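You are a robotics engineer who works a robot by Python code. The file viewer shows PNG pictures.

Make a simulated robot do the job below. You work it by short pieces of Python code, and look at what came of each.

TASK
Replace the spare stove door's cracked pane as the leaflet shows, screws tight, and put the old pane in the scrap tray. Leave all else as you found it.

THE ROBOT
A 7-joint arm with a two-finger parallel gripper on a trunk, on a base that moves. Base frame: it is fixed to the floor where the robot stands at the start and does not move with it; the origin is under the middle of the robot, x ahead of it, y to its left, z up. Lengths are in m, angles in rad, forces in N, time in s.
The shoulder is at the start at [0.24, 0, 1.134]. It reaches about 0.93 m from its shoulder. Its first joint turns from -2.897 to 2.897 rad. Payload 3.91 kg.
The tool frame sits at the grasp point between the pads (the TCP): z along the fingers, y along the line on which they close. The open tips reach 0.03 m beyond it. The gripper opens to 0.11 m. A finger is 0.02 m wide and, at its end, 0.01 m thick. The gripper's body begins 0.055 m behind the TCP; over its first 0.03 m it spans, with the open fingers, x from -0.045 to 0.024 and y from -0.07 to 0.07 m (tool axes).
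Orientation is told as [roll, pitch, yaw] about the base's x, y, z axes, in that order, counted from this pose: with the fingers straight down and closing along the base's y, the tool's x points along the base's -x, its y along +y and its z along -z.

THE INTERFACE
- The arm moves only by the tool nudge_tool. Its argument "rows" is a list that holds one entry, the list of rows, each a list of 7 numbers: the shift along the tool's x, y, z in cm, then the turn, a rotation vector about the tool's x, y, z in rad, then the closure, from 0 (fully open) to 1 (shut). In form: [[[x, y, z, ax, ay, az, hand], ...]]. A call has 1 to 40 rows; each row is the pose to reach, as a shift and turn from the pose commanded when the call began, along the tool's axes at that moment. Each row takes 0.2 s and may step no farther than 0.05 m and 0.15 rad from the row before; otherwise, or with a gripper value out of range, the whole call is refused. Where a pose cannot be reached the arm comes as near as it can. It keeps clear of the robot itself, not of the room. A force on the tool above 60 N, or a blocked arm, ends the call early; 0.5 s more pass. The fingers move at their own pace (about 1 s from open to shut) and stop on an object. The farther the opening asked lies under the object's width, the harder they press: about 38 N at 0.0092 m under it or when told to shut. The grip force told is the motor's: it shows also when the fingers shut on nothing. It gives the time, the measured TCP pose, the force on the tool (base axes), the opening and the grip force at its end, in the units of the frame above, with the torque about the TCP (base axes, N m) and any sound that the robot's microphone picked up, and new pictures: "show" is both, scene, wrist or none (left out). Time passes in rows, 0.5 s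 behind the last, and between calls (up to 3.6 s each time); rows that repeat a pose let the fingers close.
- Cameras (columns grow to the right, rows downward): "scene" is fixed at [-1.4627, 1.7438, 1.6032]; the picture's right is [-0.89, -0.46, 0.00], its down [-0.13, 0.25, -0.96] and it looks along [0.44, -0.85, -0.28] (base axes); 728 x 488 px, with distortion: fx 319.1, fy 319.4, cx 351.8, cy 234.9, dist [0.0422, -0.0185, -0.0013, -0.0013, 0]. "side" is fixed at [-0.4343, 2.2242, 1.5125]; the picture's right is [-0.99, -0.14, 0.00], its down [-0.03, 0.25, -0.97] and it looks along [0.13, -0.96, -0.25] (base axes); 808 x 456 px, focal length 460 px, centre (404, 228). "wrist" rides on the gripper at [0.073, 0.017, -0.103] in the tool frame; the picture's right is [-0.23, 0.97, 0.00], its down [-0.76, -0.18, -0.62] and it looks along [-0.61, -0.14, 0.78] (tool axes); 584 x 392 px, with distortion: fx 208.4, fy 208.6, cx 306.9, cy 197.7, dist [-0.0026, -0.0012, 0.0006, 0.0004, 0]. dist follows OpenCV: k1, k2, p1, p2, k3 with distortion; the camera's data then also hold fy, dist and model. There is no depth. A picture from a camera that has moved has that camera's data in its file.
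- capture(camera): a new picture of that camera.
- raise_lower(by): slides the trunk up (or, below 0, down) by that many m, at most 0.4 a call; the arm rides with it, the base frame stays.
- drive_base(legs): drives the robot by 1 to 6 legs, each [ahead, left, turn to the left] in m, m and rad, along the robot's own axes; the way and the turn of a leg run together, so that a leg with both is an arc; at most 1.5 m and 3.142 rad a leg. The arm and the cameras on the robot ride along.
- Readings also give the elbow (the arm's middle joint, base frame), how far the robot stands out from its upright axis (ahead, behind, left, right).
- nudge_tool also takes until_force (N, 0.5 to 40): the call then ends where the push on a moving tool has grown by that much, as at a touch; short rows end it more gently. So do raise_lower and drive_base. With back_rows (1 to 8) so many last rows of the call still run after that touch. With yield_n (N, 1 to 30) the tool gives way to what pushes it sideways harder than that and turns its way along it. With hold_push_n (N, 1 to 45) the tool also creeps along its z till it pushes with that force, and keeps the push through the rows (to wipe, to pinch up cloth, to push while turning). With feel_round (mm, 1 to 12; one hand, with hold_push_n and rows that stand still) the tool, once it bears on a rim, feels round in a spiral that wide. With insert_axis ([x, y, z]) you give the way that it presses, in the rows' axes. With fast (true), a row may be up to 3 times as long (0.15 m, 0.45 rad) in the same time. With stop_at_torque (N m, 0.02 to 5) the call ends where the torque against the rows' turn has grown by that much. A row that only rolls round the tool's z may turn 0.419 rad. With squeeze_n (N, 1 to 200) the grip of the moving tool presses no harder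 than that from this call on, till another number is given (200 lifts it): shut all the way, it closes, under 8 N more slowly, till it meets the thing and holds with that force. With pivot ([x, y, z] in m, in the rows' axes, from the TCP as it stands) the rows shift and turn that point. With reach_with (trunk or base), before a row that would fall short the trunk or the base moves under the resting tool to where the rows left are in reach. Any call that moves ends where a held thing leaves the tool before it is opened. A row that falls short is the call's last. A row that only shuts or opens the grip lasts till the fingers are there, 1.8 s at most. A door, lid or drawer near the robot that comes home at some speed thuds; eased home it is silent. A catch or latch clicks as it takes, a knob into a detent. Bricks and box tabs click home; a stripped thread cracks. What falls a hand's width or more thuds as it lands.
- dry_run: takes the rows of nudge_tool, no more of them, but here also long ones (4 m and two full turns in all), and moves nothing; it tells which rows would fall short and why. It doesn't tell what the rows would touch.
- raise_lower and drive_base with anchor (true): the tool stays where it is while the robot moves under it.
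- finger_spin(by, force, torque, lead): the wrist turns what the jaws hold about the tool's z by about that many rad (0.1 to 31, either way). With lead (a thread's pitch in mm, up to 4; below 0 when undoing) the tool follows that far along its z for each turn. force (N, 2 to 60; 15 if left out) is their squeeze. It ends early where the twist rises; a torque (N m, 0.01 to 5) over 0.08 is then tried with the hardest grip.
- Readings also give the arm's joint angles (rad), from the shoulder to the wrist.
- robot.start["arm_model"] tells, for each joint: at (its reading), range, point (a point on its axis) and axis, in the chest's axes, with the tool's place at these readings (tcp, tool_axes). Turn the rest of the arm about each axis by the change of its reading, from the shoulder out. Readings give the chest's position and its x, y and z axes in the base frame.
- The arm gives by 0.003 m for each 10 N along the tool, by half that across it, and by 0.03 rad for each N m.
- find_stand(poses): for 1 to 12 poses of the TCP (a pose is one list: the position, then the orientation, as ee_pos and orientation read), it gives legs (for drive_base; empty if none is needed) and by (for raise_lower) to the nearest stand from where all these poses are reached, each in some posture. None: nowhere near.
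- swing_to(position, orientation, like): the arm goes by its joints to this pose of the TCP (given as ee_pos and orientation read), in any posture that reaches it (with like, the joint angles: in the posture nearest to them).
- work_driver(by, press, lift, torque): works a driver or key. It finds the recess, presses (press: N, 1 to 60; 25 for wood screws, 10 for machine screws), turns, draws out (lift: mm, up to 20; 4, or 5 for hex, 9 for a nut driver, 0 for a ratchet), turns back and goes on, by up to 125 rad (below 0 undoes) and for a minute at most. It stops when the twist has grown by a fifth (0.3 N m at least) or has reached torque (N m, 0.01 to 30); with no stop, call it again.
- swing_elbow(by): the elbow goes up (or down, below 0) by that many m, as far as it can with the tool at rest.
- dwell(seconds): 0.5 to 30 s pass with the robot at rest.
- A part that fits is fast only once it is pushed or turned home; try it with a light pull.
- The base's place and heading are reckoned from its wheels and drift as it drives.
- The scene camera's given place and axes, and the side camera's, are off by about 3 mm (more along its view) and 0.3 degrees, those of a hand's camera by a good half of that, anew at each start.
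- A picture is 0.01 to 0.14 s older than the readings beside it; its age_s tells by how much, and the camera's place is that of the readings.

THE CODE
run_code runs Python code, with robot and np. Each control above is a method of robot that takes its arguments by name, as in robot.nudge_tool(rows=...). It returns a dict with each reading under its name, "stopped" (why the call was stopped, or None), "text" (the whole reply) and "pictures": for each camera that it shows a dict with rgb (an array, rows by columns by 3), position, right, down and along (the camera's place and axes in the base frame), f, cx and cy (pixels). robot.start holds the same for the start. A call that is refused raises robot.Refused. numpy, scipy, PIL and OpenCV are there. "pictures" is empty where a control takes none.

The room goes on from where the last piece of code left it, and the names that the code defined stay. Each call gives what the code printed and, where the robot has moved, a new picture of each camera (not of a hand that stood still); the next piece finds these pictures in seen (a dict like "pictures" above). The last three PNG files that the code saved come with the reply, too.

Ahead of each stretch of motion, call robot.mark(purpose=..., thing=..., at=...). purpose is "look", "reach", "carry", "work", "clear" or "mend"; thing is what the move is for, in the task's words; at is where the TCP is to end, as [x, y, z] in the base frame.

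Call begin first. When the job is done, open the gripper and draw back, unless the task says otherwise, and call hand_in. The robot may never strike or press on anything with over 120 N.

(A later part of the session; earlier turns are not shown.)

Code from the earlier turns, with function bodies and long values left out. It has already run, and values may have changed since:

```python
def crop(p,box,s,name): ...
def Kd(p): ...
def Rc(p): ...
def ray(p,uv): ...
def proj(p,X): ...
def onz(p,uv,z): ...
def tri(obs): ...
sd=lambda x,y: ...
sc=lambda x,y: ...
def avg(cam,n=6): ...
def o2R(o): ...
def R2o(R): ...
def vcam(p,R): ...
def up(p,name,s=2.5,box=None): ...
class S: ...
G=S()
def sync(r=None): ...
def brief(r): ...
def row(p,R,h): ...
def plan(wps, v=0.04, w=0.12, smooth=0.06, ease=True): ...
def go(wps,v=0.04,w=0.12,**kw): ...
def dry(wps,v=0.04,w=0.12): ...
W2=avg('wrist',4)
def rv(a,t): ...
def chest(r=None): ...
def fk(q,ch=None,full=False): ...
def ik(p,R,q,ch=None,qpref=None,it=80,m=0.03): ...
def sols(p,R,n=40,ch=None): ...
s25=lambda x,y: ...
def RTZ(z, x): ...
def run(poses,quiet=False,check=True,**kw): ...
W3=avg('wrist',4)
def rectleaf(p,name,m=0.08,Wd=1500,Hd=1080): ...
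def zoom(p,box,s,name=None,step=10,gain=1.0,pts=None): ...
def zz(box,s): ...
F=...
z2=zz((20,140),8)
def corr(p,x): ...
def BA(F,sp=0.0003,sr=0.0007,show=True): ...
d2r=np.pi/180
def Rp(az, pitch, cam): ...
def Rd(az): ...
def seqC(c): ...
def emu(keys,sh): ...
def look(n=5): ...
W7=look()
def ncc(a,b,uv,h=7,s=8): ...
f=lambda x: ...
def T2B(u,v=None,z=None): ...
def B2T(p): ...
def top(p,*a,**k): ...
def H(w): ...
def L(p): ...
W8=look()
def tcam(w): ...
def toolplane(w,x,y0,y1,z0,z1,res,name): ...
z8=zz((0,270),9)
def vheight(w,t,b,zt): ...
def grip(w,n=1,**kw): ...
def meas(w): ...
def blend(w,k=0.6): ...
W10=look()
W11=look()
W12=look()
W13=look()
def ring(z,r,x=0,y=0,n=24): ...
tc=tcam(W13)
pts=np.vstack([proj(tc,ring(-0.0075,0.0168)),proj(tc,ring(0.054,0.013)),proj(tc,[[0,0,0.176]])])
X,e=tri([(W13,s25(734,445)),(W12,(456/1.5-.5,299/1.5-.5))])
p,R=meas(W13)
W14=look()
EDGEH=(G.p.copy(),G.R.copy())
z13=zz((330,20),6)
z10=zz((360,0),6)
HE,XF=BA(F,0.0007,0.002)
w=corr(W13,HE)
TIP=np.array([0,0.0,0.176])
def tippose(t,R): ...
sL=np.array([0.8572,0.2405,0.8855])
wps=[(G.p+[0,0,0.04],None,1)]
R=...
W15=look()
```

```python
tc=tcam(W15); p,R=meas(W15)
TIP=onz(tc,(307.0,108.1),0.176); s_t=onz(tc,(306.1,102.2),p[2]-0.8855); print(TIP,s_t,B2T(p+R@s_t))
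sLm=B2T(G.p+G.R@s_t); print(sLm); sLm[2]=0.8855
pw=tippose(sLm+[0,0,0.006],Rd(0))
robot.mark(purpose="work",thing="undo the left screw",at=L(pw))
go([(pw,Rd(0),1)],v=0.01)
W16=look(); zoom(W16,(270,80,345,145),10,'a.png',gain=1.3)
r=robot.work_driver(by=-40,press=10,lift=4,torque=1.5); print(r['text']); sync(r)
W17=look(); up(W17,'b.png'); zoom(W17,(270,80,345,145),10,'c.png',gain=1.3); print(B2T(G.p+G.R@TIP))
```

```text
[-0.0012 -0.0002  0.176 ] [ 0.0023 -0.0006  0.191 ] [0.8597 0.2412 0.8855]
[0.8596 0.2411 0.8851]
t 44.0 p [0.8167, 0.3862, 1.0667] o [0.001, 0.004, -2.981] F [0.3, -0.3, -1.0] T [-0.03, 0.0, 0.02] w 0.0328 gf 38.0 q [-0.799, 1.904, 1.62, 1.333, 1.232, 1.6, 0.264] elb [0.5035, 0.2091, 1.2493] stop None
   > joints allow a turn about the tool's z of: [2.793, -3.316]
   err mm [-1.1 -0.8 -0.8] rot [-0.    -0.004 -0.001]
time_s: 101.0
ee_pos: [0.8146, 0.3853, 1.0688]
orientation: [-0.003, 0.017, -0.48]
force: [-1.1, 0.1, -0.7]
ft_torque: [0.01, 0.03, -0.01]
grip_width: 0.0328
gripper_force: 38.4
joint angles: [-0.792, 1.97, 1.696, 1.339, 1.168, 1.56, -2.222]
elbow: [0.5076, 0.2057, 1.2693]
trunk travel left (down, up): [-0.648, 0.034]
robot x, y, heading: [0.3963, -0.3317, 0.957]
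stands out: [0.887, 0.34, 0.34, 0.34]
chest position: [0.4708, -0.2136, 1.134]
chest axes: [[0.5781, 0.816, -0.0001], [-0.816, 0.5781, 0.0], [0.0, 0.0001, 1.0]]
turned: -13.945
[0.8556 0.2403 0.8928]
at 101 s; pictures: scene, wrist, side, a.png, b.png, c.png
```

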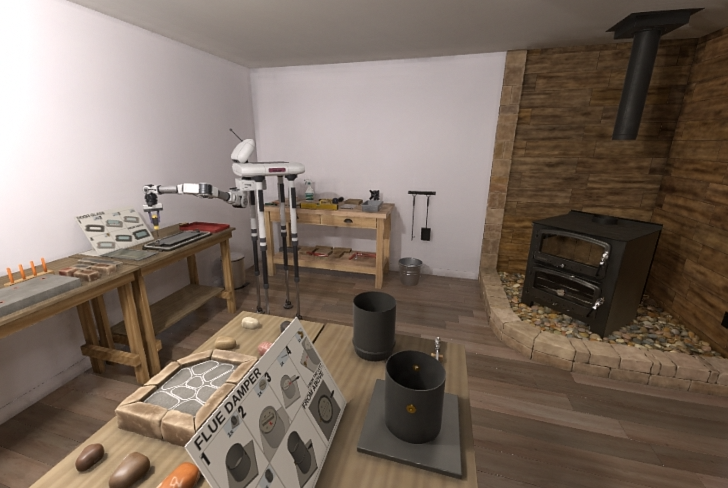

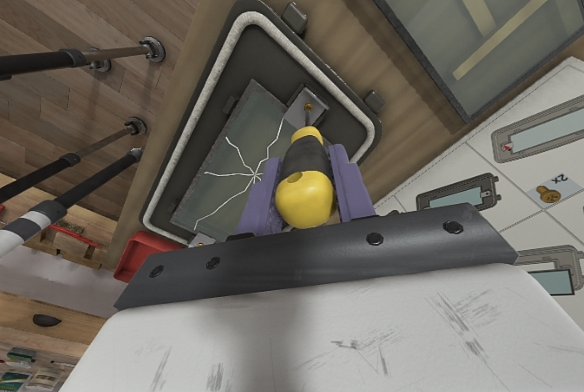

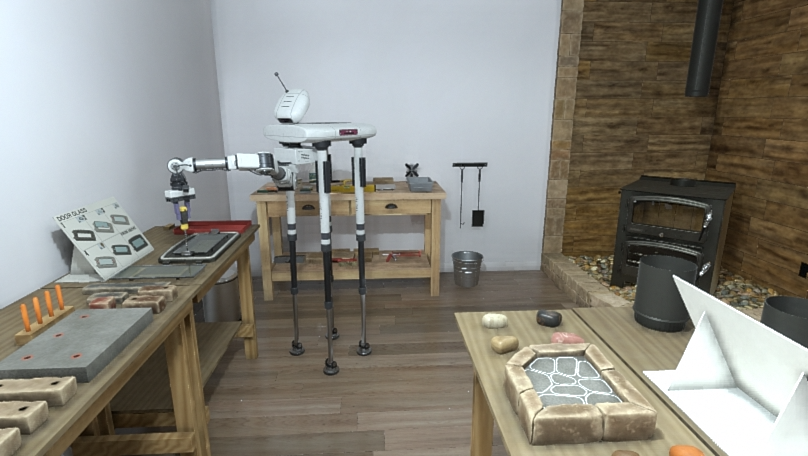

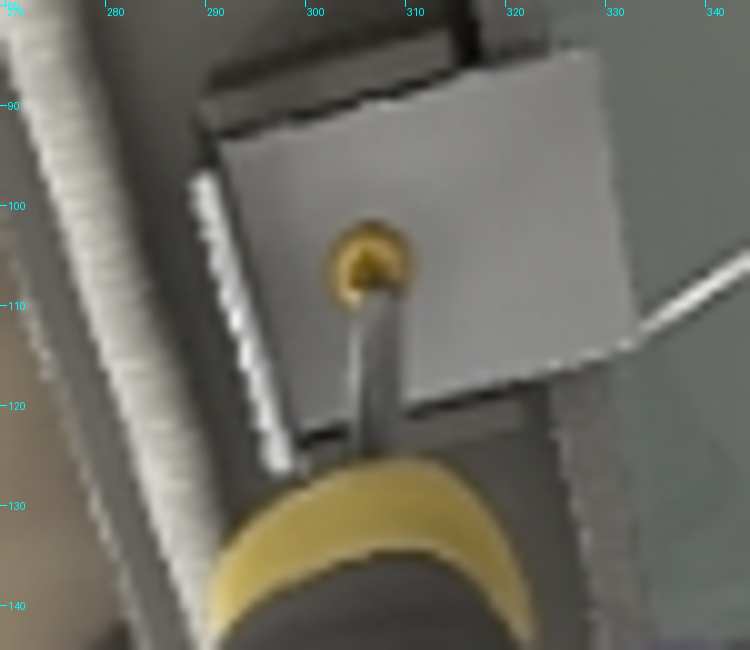

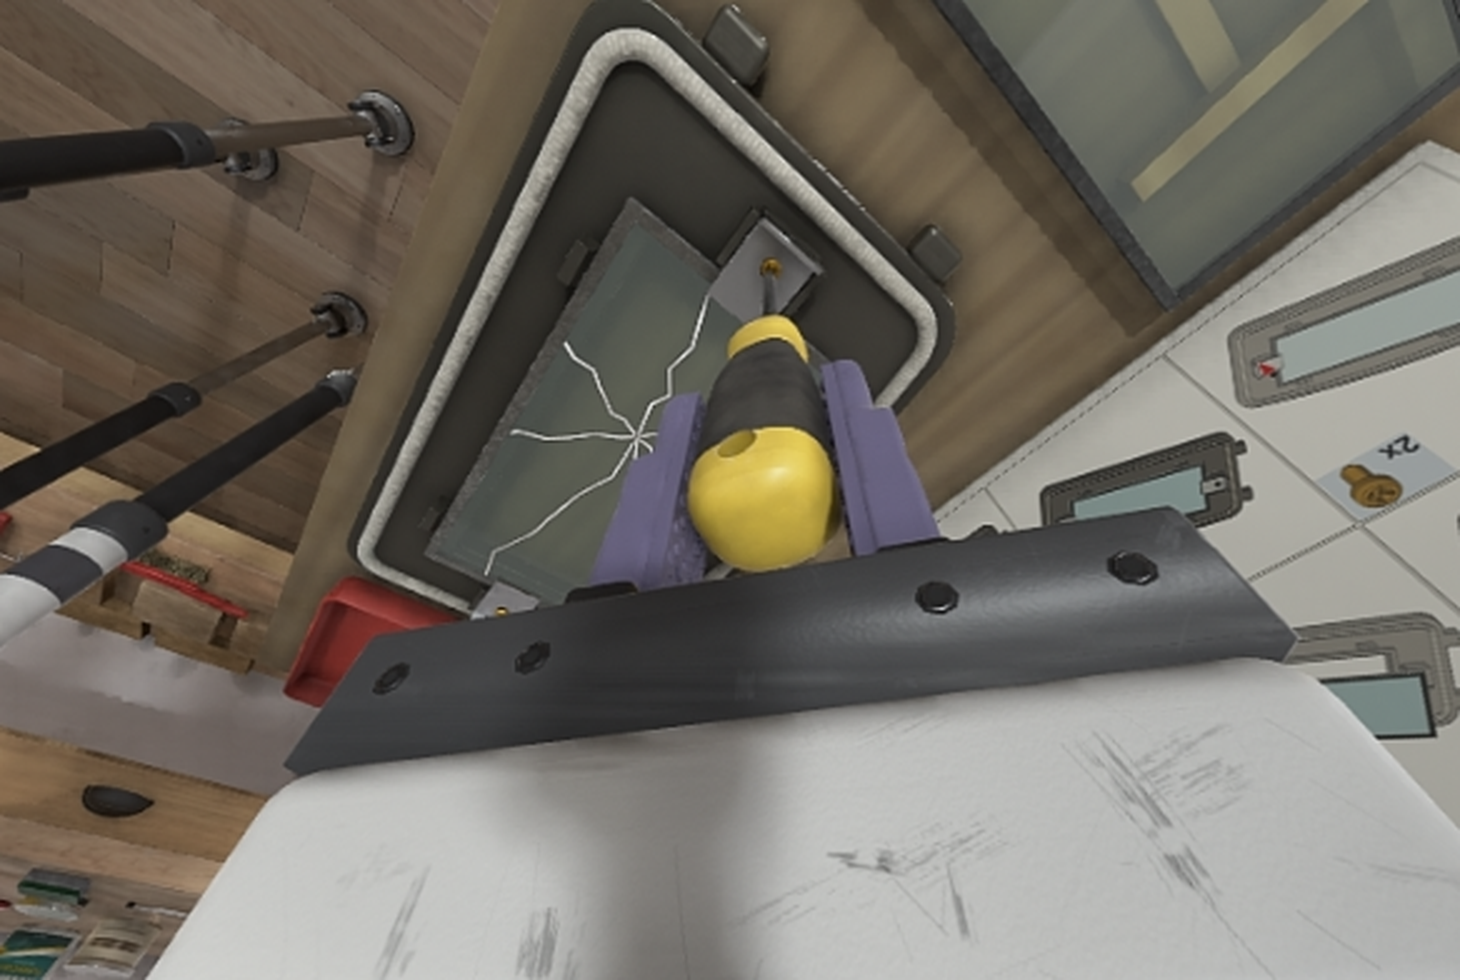

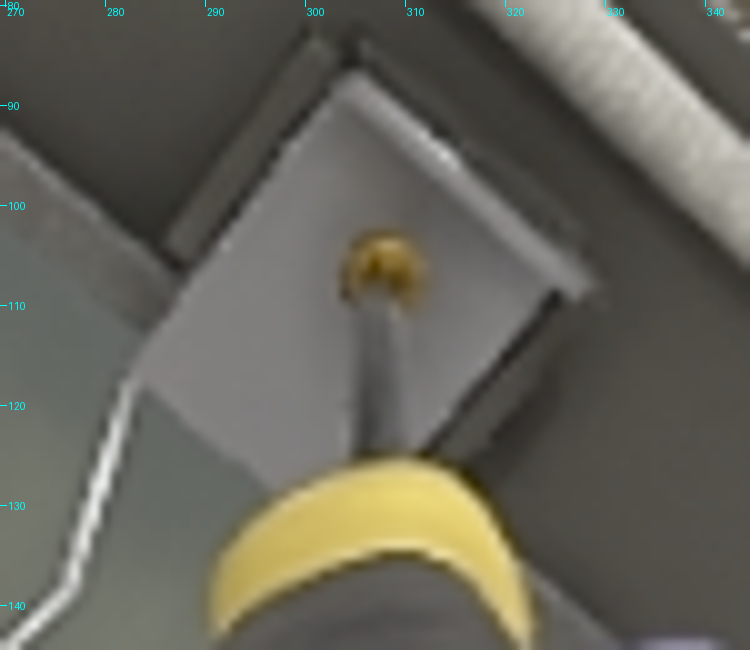

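```python
def wd(by,press=10,torque=1.5,lift=4):
    r=robot.work_driver(by=by,press=press,lift=lift,torque=torque); sync(r); brief(r)
    w=look(); p,R=meas(w); print('tip',B2T(p+R@TIP),'lean',np.degrees(np.arccos(-R[2,2])).round(2)); return w
W18=wd(-40); zoom(W18,(270,80,345,145),10,'a.png',gain=1.3)
```

```text
t 149.5 p [0.8155, 0.3856, 1.0706] o [-0.001, 0.021, -0.83] F [-0.2, 0.8, -1.1] T [-0.01, 0.01, -0.03] w 0.0328 gf 38.6 q [-0.796, 1.958, 1.674, 1.34, 1.192, 1.571, -1.881] elb [0.5012, 0.2012, 1.2652] stop None
   > turned: -15.935
tip [0.8571 0.242  0.8952] lean 1.22
at 150 s; pictures: scene, wrist, side, a.png
```

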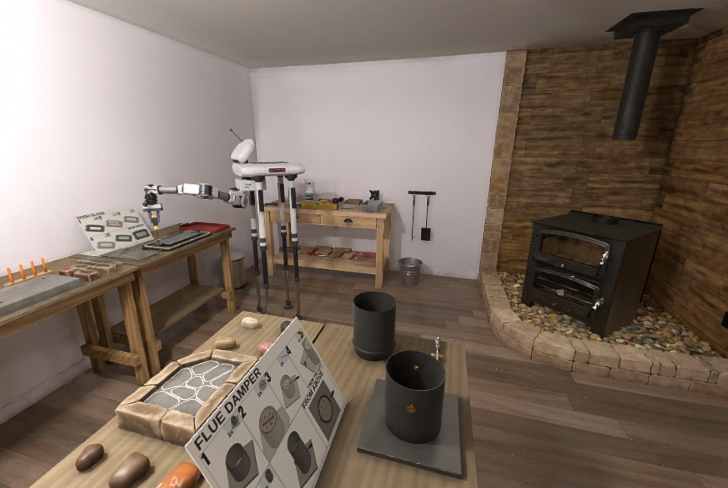

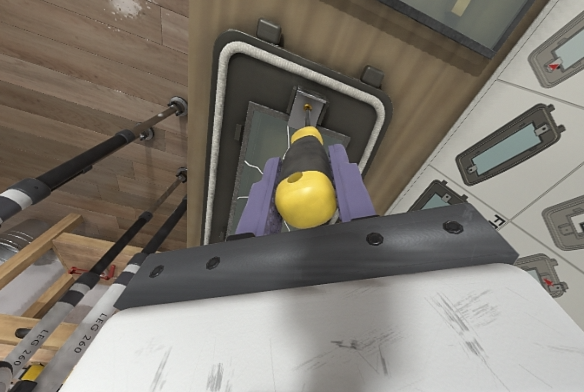

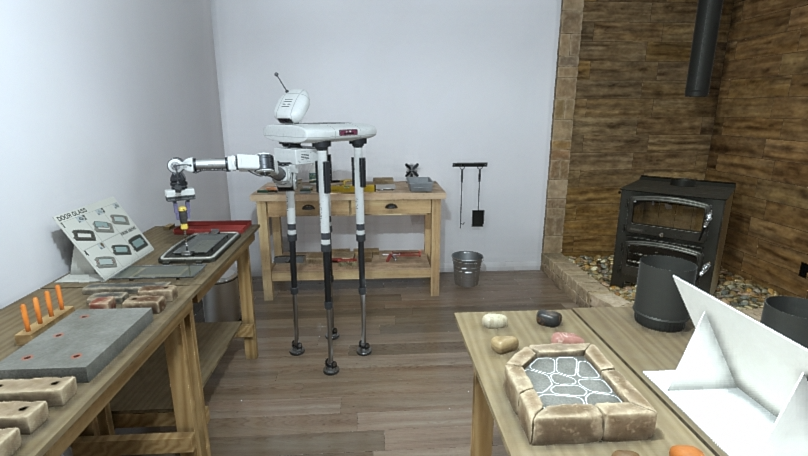

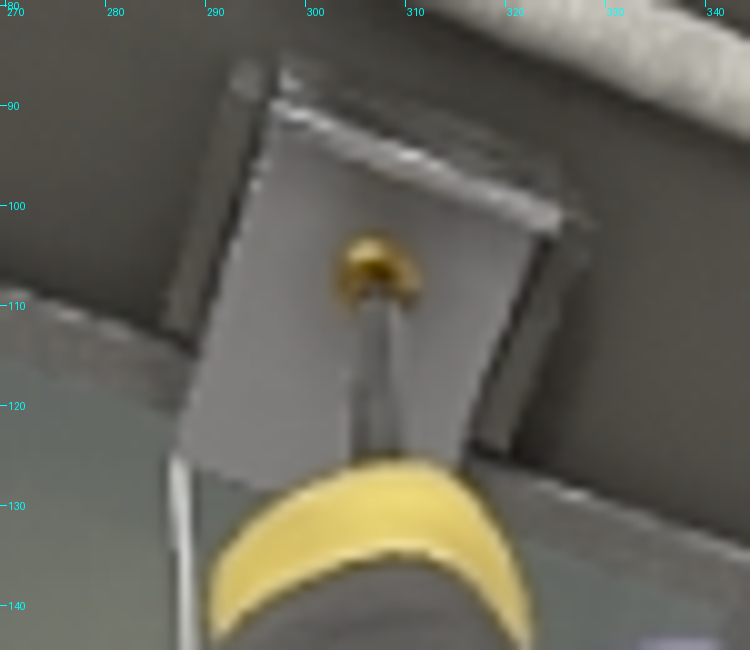

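```python
W19=wd(-16); zoom(W19,(270,80,345,145),10,'a.png',gain=1.3)
```

```text
t 167.5 p [0.8155, 0.3862, 1.0705] o [0.001, 0.021, -0.965] F [0.7, 0.4, -0.8] T [0.03, -0.03, 0.0] w 0.0327 gf 38.0 q [-0.801, 1.96, 1.672, 1.347, 1.192, 1.566, -1.747] elb [0.5022, 0.2023, 1.2662] stop it comes no further out
   > turned: -6.37
   > stopped: it comes no further out
tip [0.8577 0.2423 0.8958] lean 1.22
at 168 s; pictures: scene, wrist, side, a.png
```

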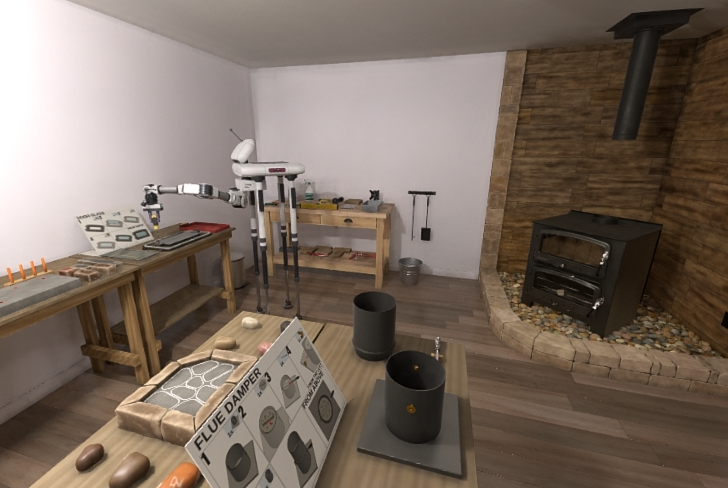

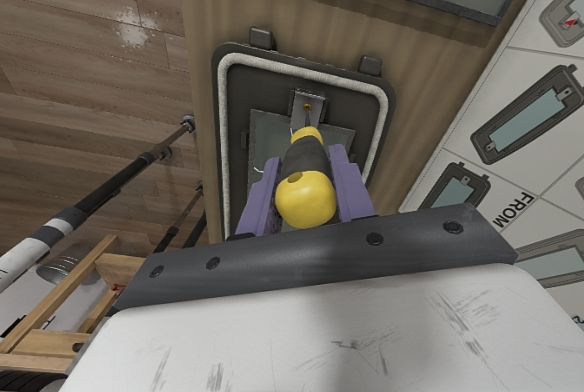

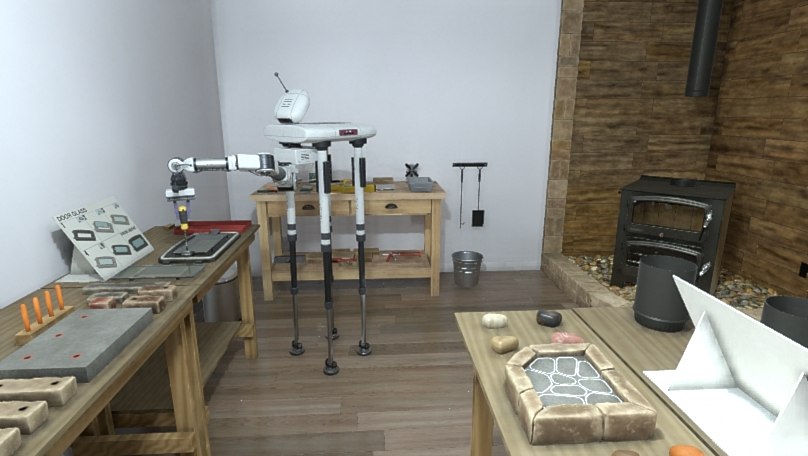

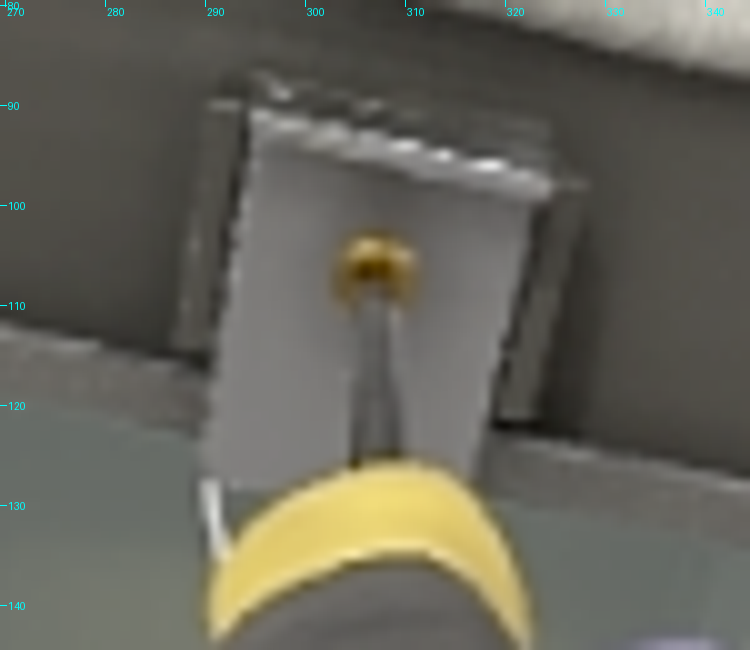

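```python
sR=np.array([0.861,-0.121,0.8855])
robot.mark(purpose="carry",thing="screwdriver to the right screw",at=L(tippose(sR+[0,0,0.014],Rd(0))))
go([(G.p+[0,0,0.025],None,1),(tippose(sR+[0,0.02,0.036],Rd(0.1)),Rd(0.1),1),(tippose(sR+[0,0,0.014],Rd(0)),Rd(0),1)],w=0.14)
W20=look(); blend(W20); up(W20,'a.png')
zoom(W20,(270,80,345,145),14,'b.png',gain=1.3)
```

```text
t 171.4 p [0.877, 0.0309, 1.0764] o [0.005, -0.002, -2.979] F [0.1, 0.1, -2.1] T [0.01, 0.01, -0.02] w 0.0327 gf 38.1 q [-0.614, 1.848, 1.299, 2.128, 1.185, 1.642, -0.773] elb [0.5668, 0.2119, 1.2424] stop None
   > joints allow a turn about the tool's z of: [3.84, -2.269]
   err mm [-0.4  1.1  0.9] rot [-0.005  0.001  0.001]
at 171 s; pictures: scene, wrist, side, a.png, b.png
```

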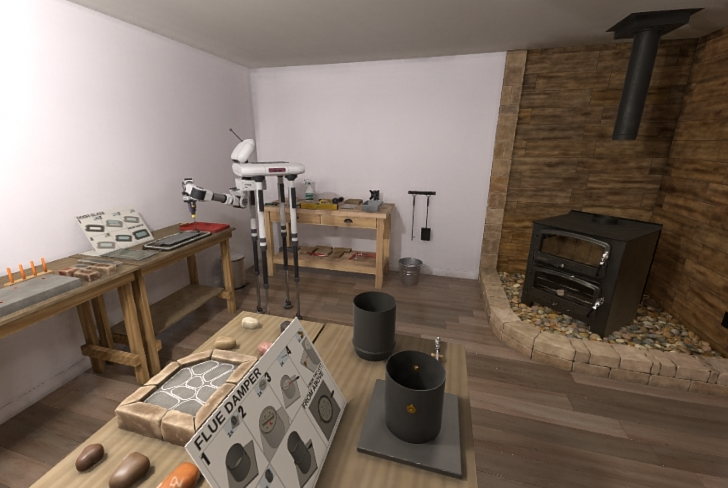

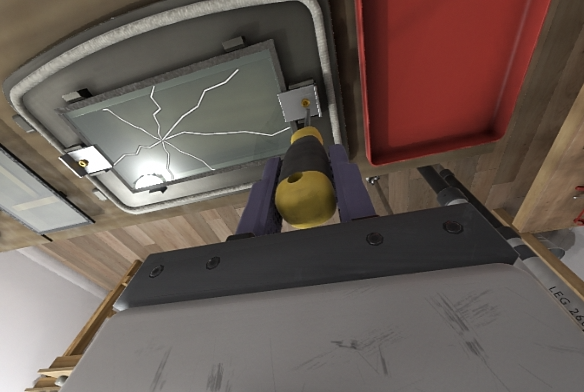

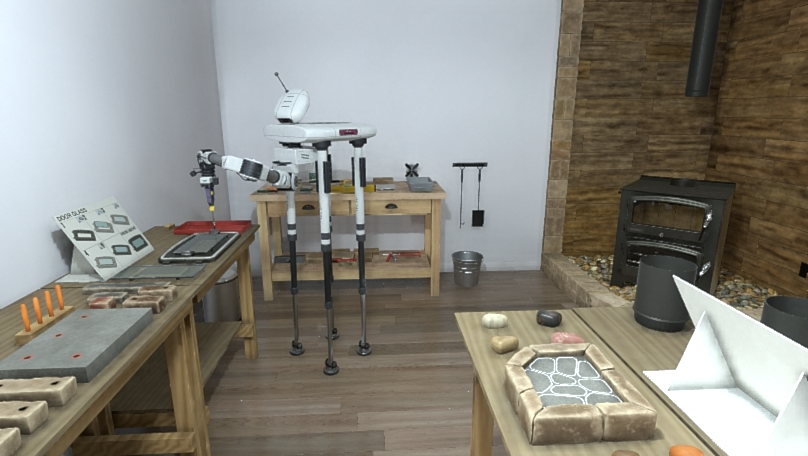

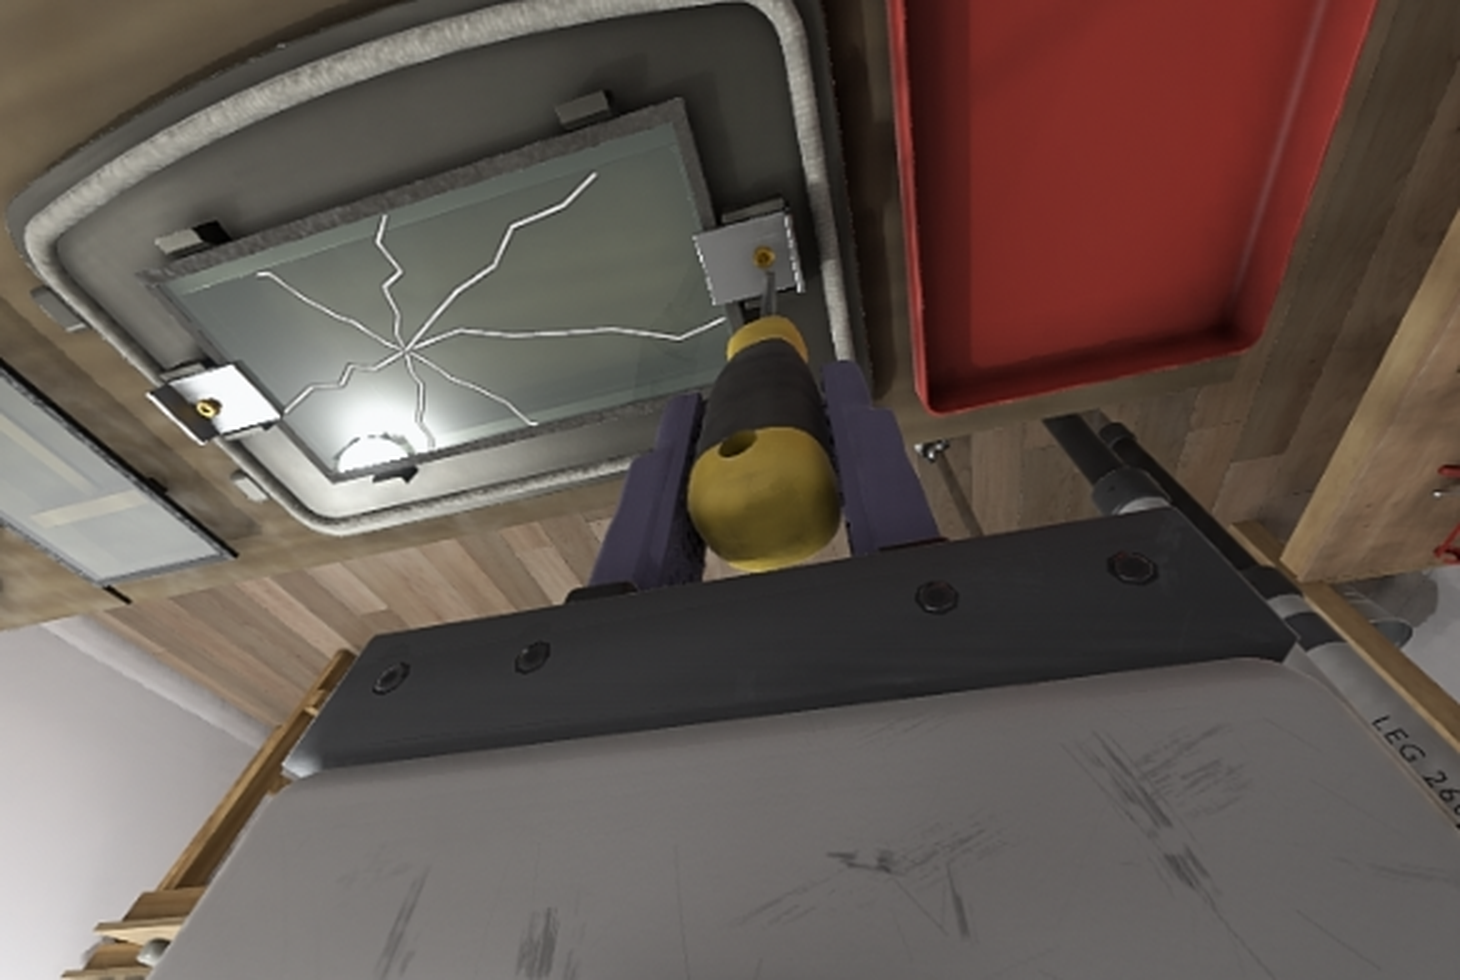

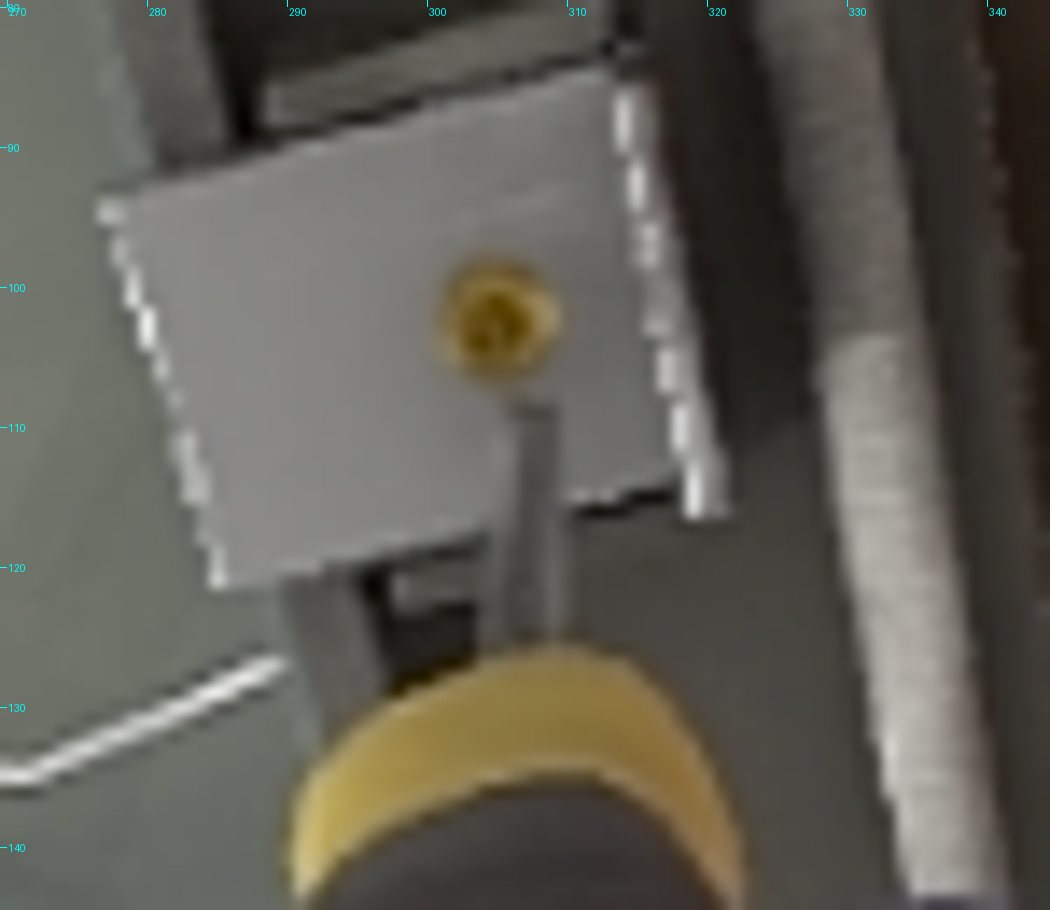

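```python
tc=tcam(W20); p,R=meas(W20)
TIP=onz(tc,(307.1,108.6),0.176); s_t=onz(tc,(305.0,102.5),p[2]-0.8855); print(TIP,s_t,B2T(p+R@s_t))
sRm=B2T(G.p+G.R@s_t); sRm[2]=0.8855
pw=tippose(sRm+[0,0,0.006],Rd(0))
robot.mark(purpose="work",thing="undo the right screw",at=L(pw))
go([(pw,Rd(0),1)],v=0.01)
W21=look(); zoom(W21,(270,80,345,145),8,'a.png',gain=1.3)
W22=wd(-40); zoom(W22,(270,80,345,145),8,'b.png',gain=1.3)
```

```text
[-0.0019 -0.0002  0.176 ] [ 0.0023 -0.002   0.1908] [ 0.8639 -0.1196  0.8855]
t 172.2 p [0.8815, 0.0318, 1.0669] o [-0.002, -0.002, -2.978] F [-0.7, -0.4, -0.7] T [0.01, 0.02, 0.0] w 0.0327 gf 38.2 q [-0.602, 1.845, 1.325, 2.124, 1.208, 1.634, -0.775] elb [0.5685, 0.2096, 1.2379] stop None
   > joints allow a turn about the tool's z of: [3.84, -2.269]
   err mm [ 0.6 -0.1 -0.6] rot [0.002 0.002 0.002]
t 236.9 p [0.8774, 0.0316, 1.0685] o [-0.004, 0.023, -1.318] F [0.3, -0.2, -0.5] T [-0.03, 0.02, 0.0] w 0.0327 gf 38.5 q [-0.672, 2.173, 1.466, 2.136, 1.018, 1.354, -2.299] elb [0.5499, 0.1628, 1.3398] stop None
   > turned: -9.652
tip [ 0.861  -0.117   0.8934] lean 1.35
at 237 s; pictures: scene, wrist, side, a.png, b.png
```

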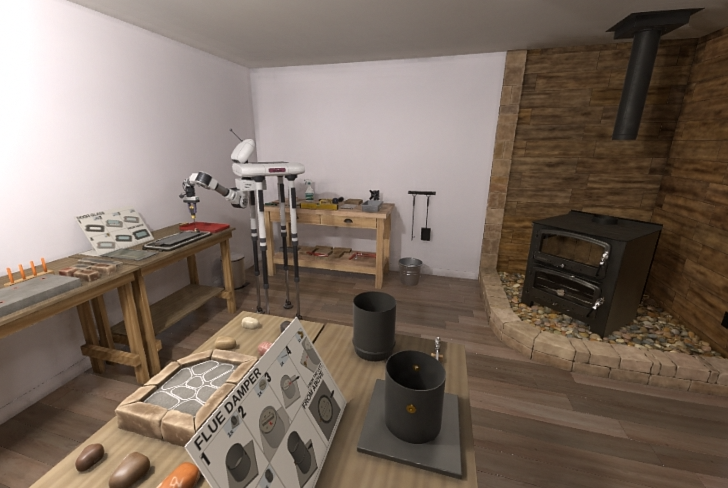

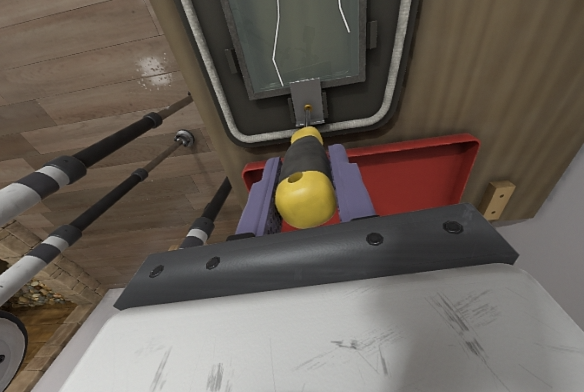

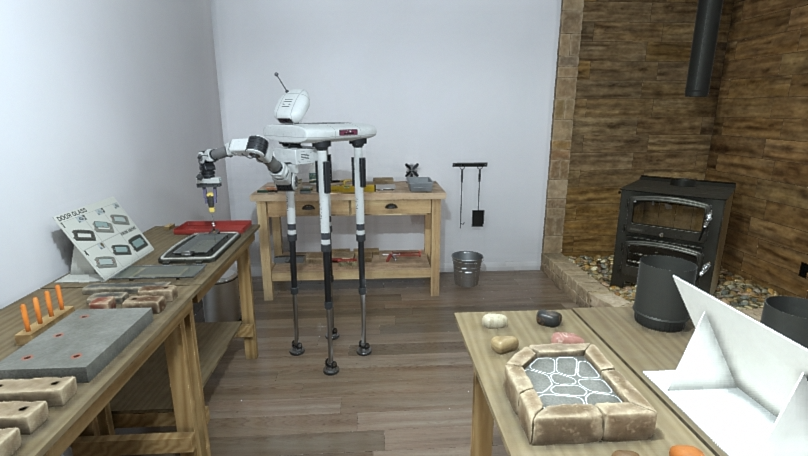

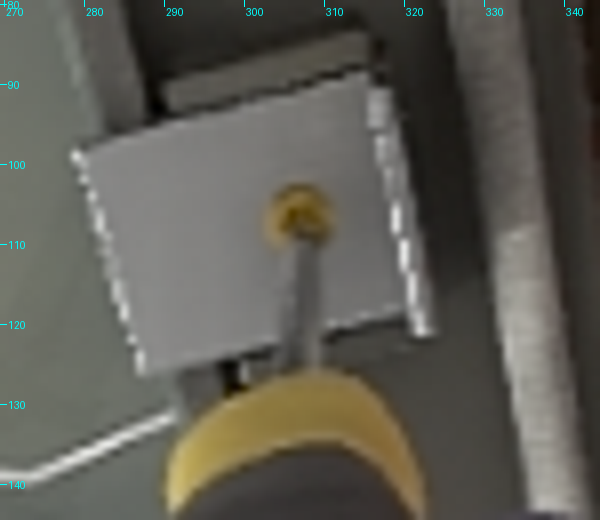

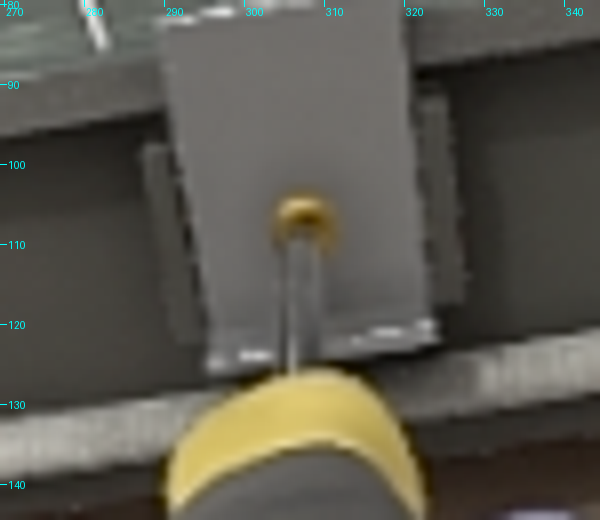

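```python
zoom(W22,(460,165,540,235),12,'b.png',gain=1.2)
W23=wd(-30); zoom(W23,(270,80,345,145),8,'a.png',gain=1.3)
```

```text
t 282.9 p [0.8775, 0.0307, 1.0718] o [-0.001, 0.028, -1.598] F [0.0, 0.1, -1.1] T [0.02, 0.03, 0.01] w 0.0327 gf 37.9 q [-0.67, 2.178, 1.464, 2.138, 1.021, 1.349, -2.028] elb [0.5465, 0.1609, 1.3419] stop None
   > turned: -17.453
tip [ 0.8631 -0.1175  0.896 ] lean 1.64
at 283 s; pictures: scene, wrist, side, b.png, a.png
```

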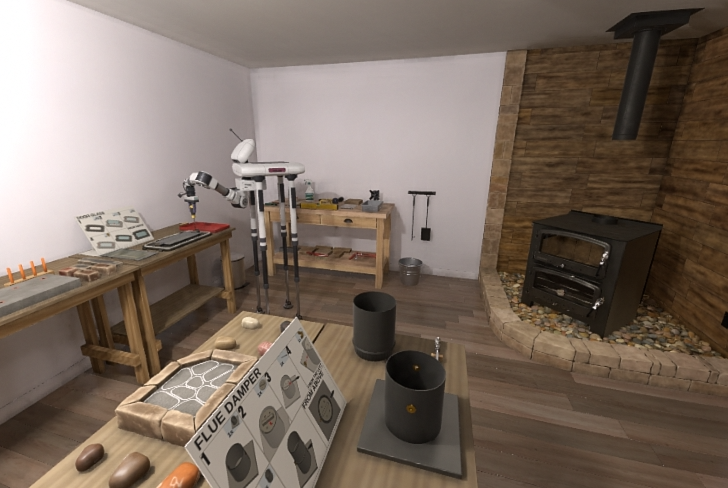

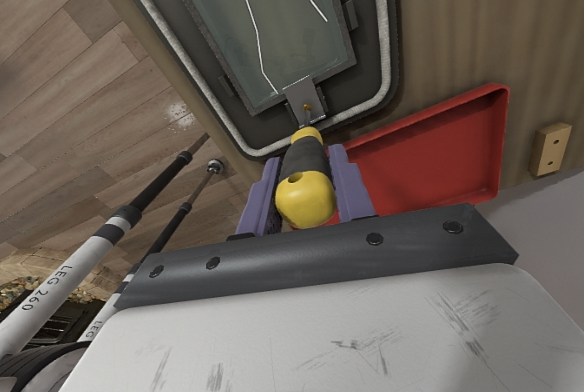

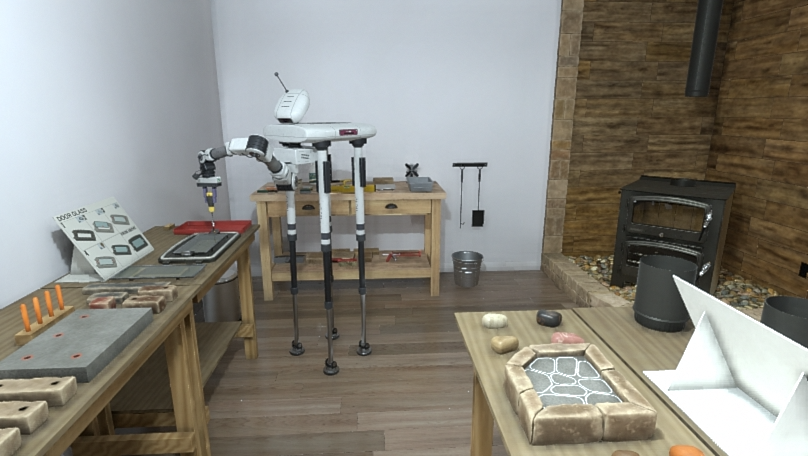

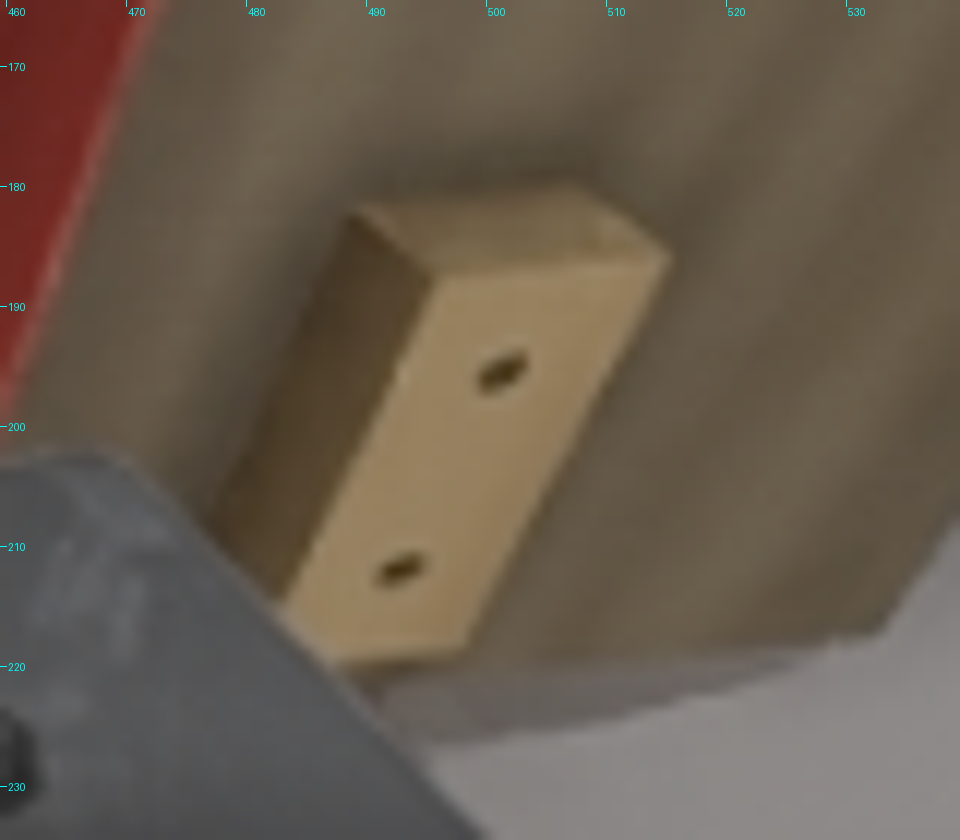

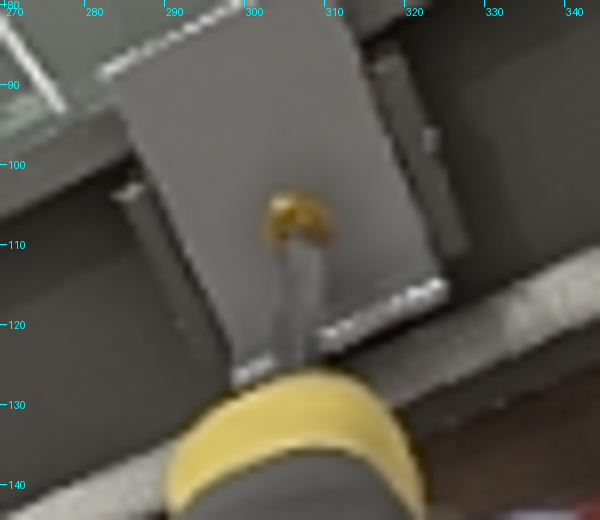

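```python
W24=wd(-12); zoom(W24,(270,80,345,145),8,'a.png',gain=1.3)
z22=zz((460,165),12)
X,e=tri([(corr(W22,HE),z22(502,372)),(corr(W7,HE),s25(1190,461))]); print(B2T(X),e)
w=corr(W22,HE)
print(vheight(w,z22(436,280),z22(348,206),0.866))
for q in [(502,372),(400,570),(436,280),(671,256),(465,648)]: print(B2T(onz(w,z22(*q),0.866)))
print(B2T(onz(w,z22(882,634),0.848)))
```

```text
t 301.1 p [0.8771, 0.0315, 1.0729] o [0.004, 0.026, -1.731] F [-0.5, 0.1, -0.1] T [0.0, -0.01, -0.05] w 0.0327 gf 37.9 q [-0.679, 2.175, 1.457, 2.143, 1.025, 1.346, -1.894] elb [0.5462, 0.1641, 1.3398] stop it comes no further out
   > turned: -6.37
   > stopped: it comes no further out
tip [ 0.8639 -0.1172  0.896 ] lean 1.51
[ 1.1884 -0.3212  0.8683] [0.0004, 0.0004]
(array([ 1.1745, -0.3043,  0.866 ]), array([0.0195]), array([-0.1668,  0.2101]))
[ 1.1912 -0.3238  0.866 ]
[ 1.1912 -0.3641  0.866 ]
[ 1.1745 -0.3043  0.866 ]
[ 1.2071 -0.3044  0.866 ]
[ 1.2085 -0.3838  0.866 ]
[ 1.299  -0.4097  0.848 ]
at 301 s; pictures: scene, wrist, side, a.png
```

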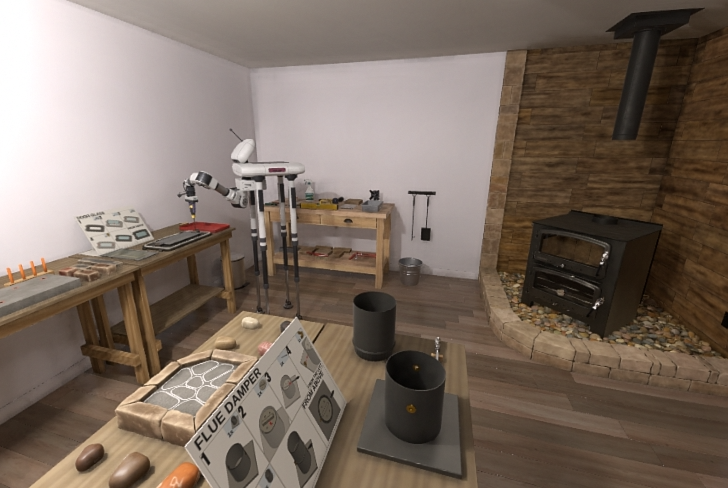

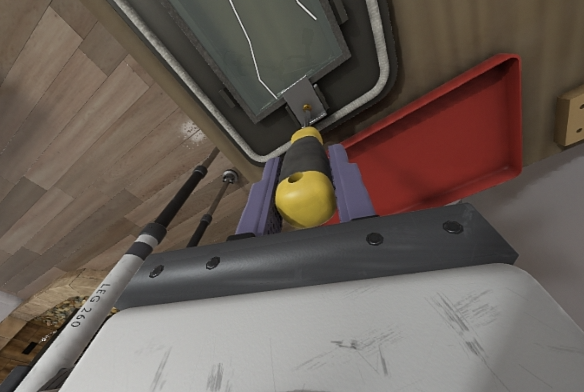

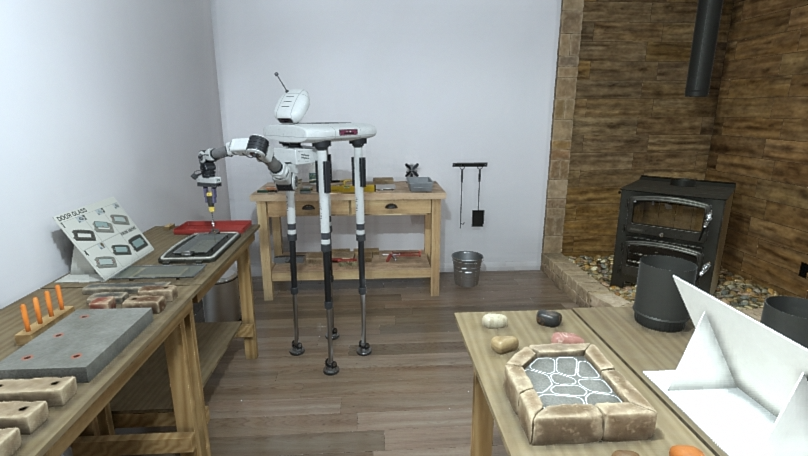

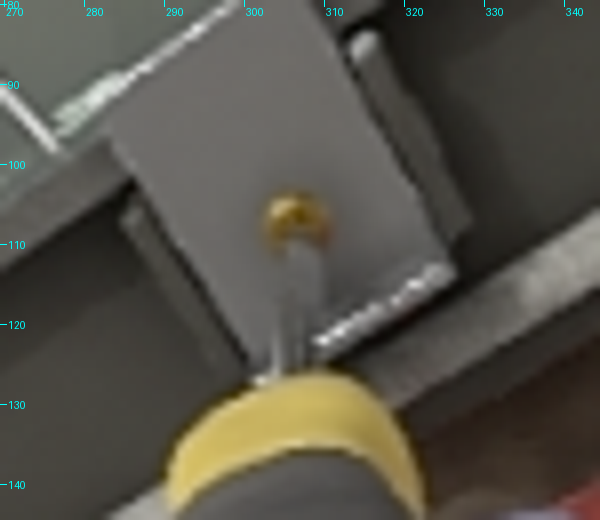

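```python
blend(W24)
pE,RE=EDGEH
wps=[(G.p+[0,0,0.03],None,1),(T2B(0.82,0.08,1.10),Rp(0,78*d2r,0.7),1),(T2B(0.76,0.26,1.05),Rp(0,45*d2r,'top'),1),(T2B(0.705,0.33,0.94),Rp(0,10*d2r,'top'),1),(pE+[0,0,0.035],RE,1),(pE+[0,0,0.008],RE,1)]
robot.mark(purpose="carry",thing="screwdriver",at=L(pE))
go(wps,w=0.13)
W25=look(); blend(W25); up(W25,'a.png'); print(B2T(G.p),B2T(pE))
zoom(W25,(350,40,450,110),12,'b.png',gain=1.5)
```

```text
t 305.7 p [0.646, 0.4537, 0.8711] o [-0.093, 1.53, -3.077] F [-0.7, 0.3, -1.0] T [-0.02, 0.04, 0.01] w 0.0327 gf 37.9 q [-1.374, 0.691, 1.019, 1.304, 1.082, 1.204, 1.431] elb [0.3834, 0.0649, 0.8666] stop None
   > joints allow a turn about the tool's z of: [1.571, -5.411]
   err mm [ 0.7  1.3 -1.9] rot [ 0.003  0.006 -0.005]
[0.7016 0.3337 0.8718] [0.7012 0.3333 0.865 ]
at 306 s; pictures: scene, wrist, side, a.png, b.png
```

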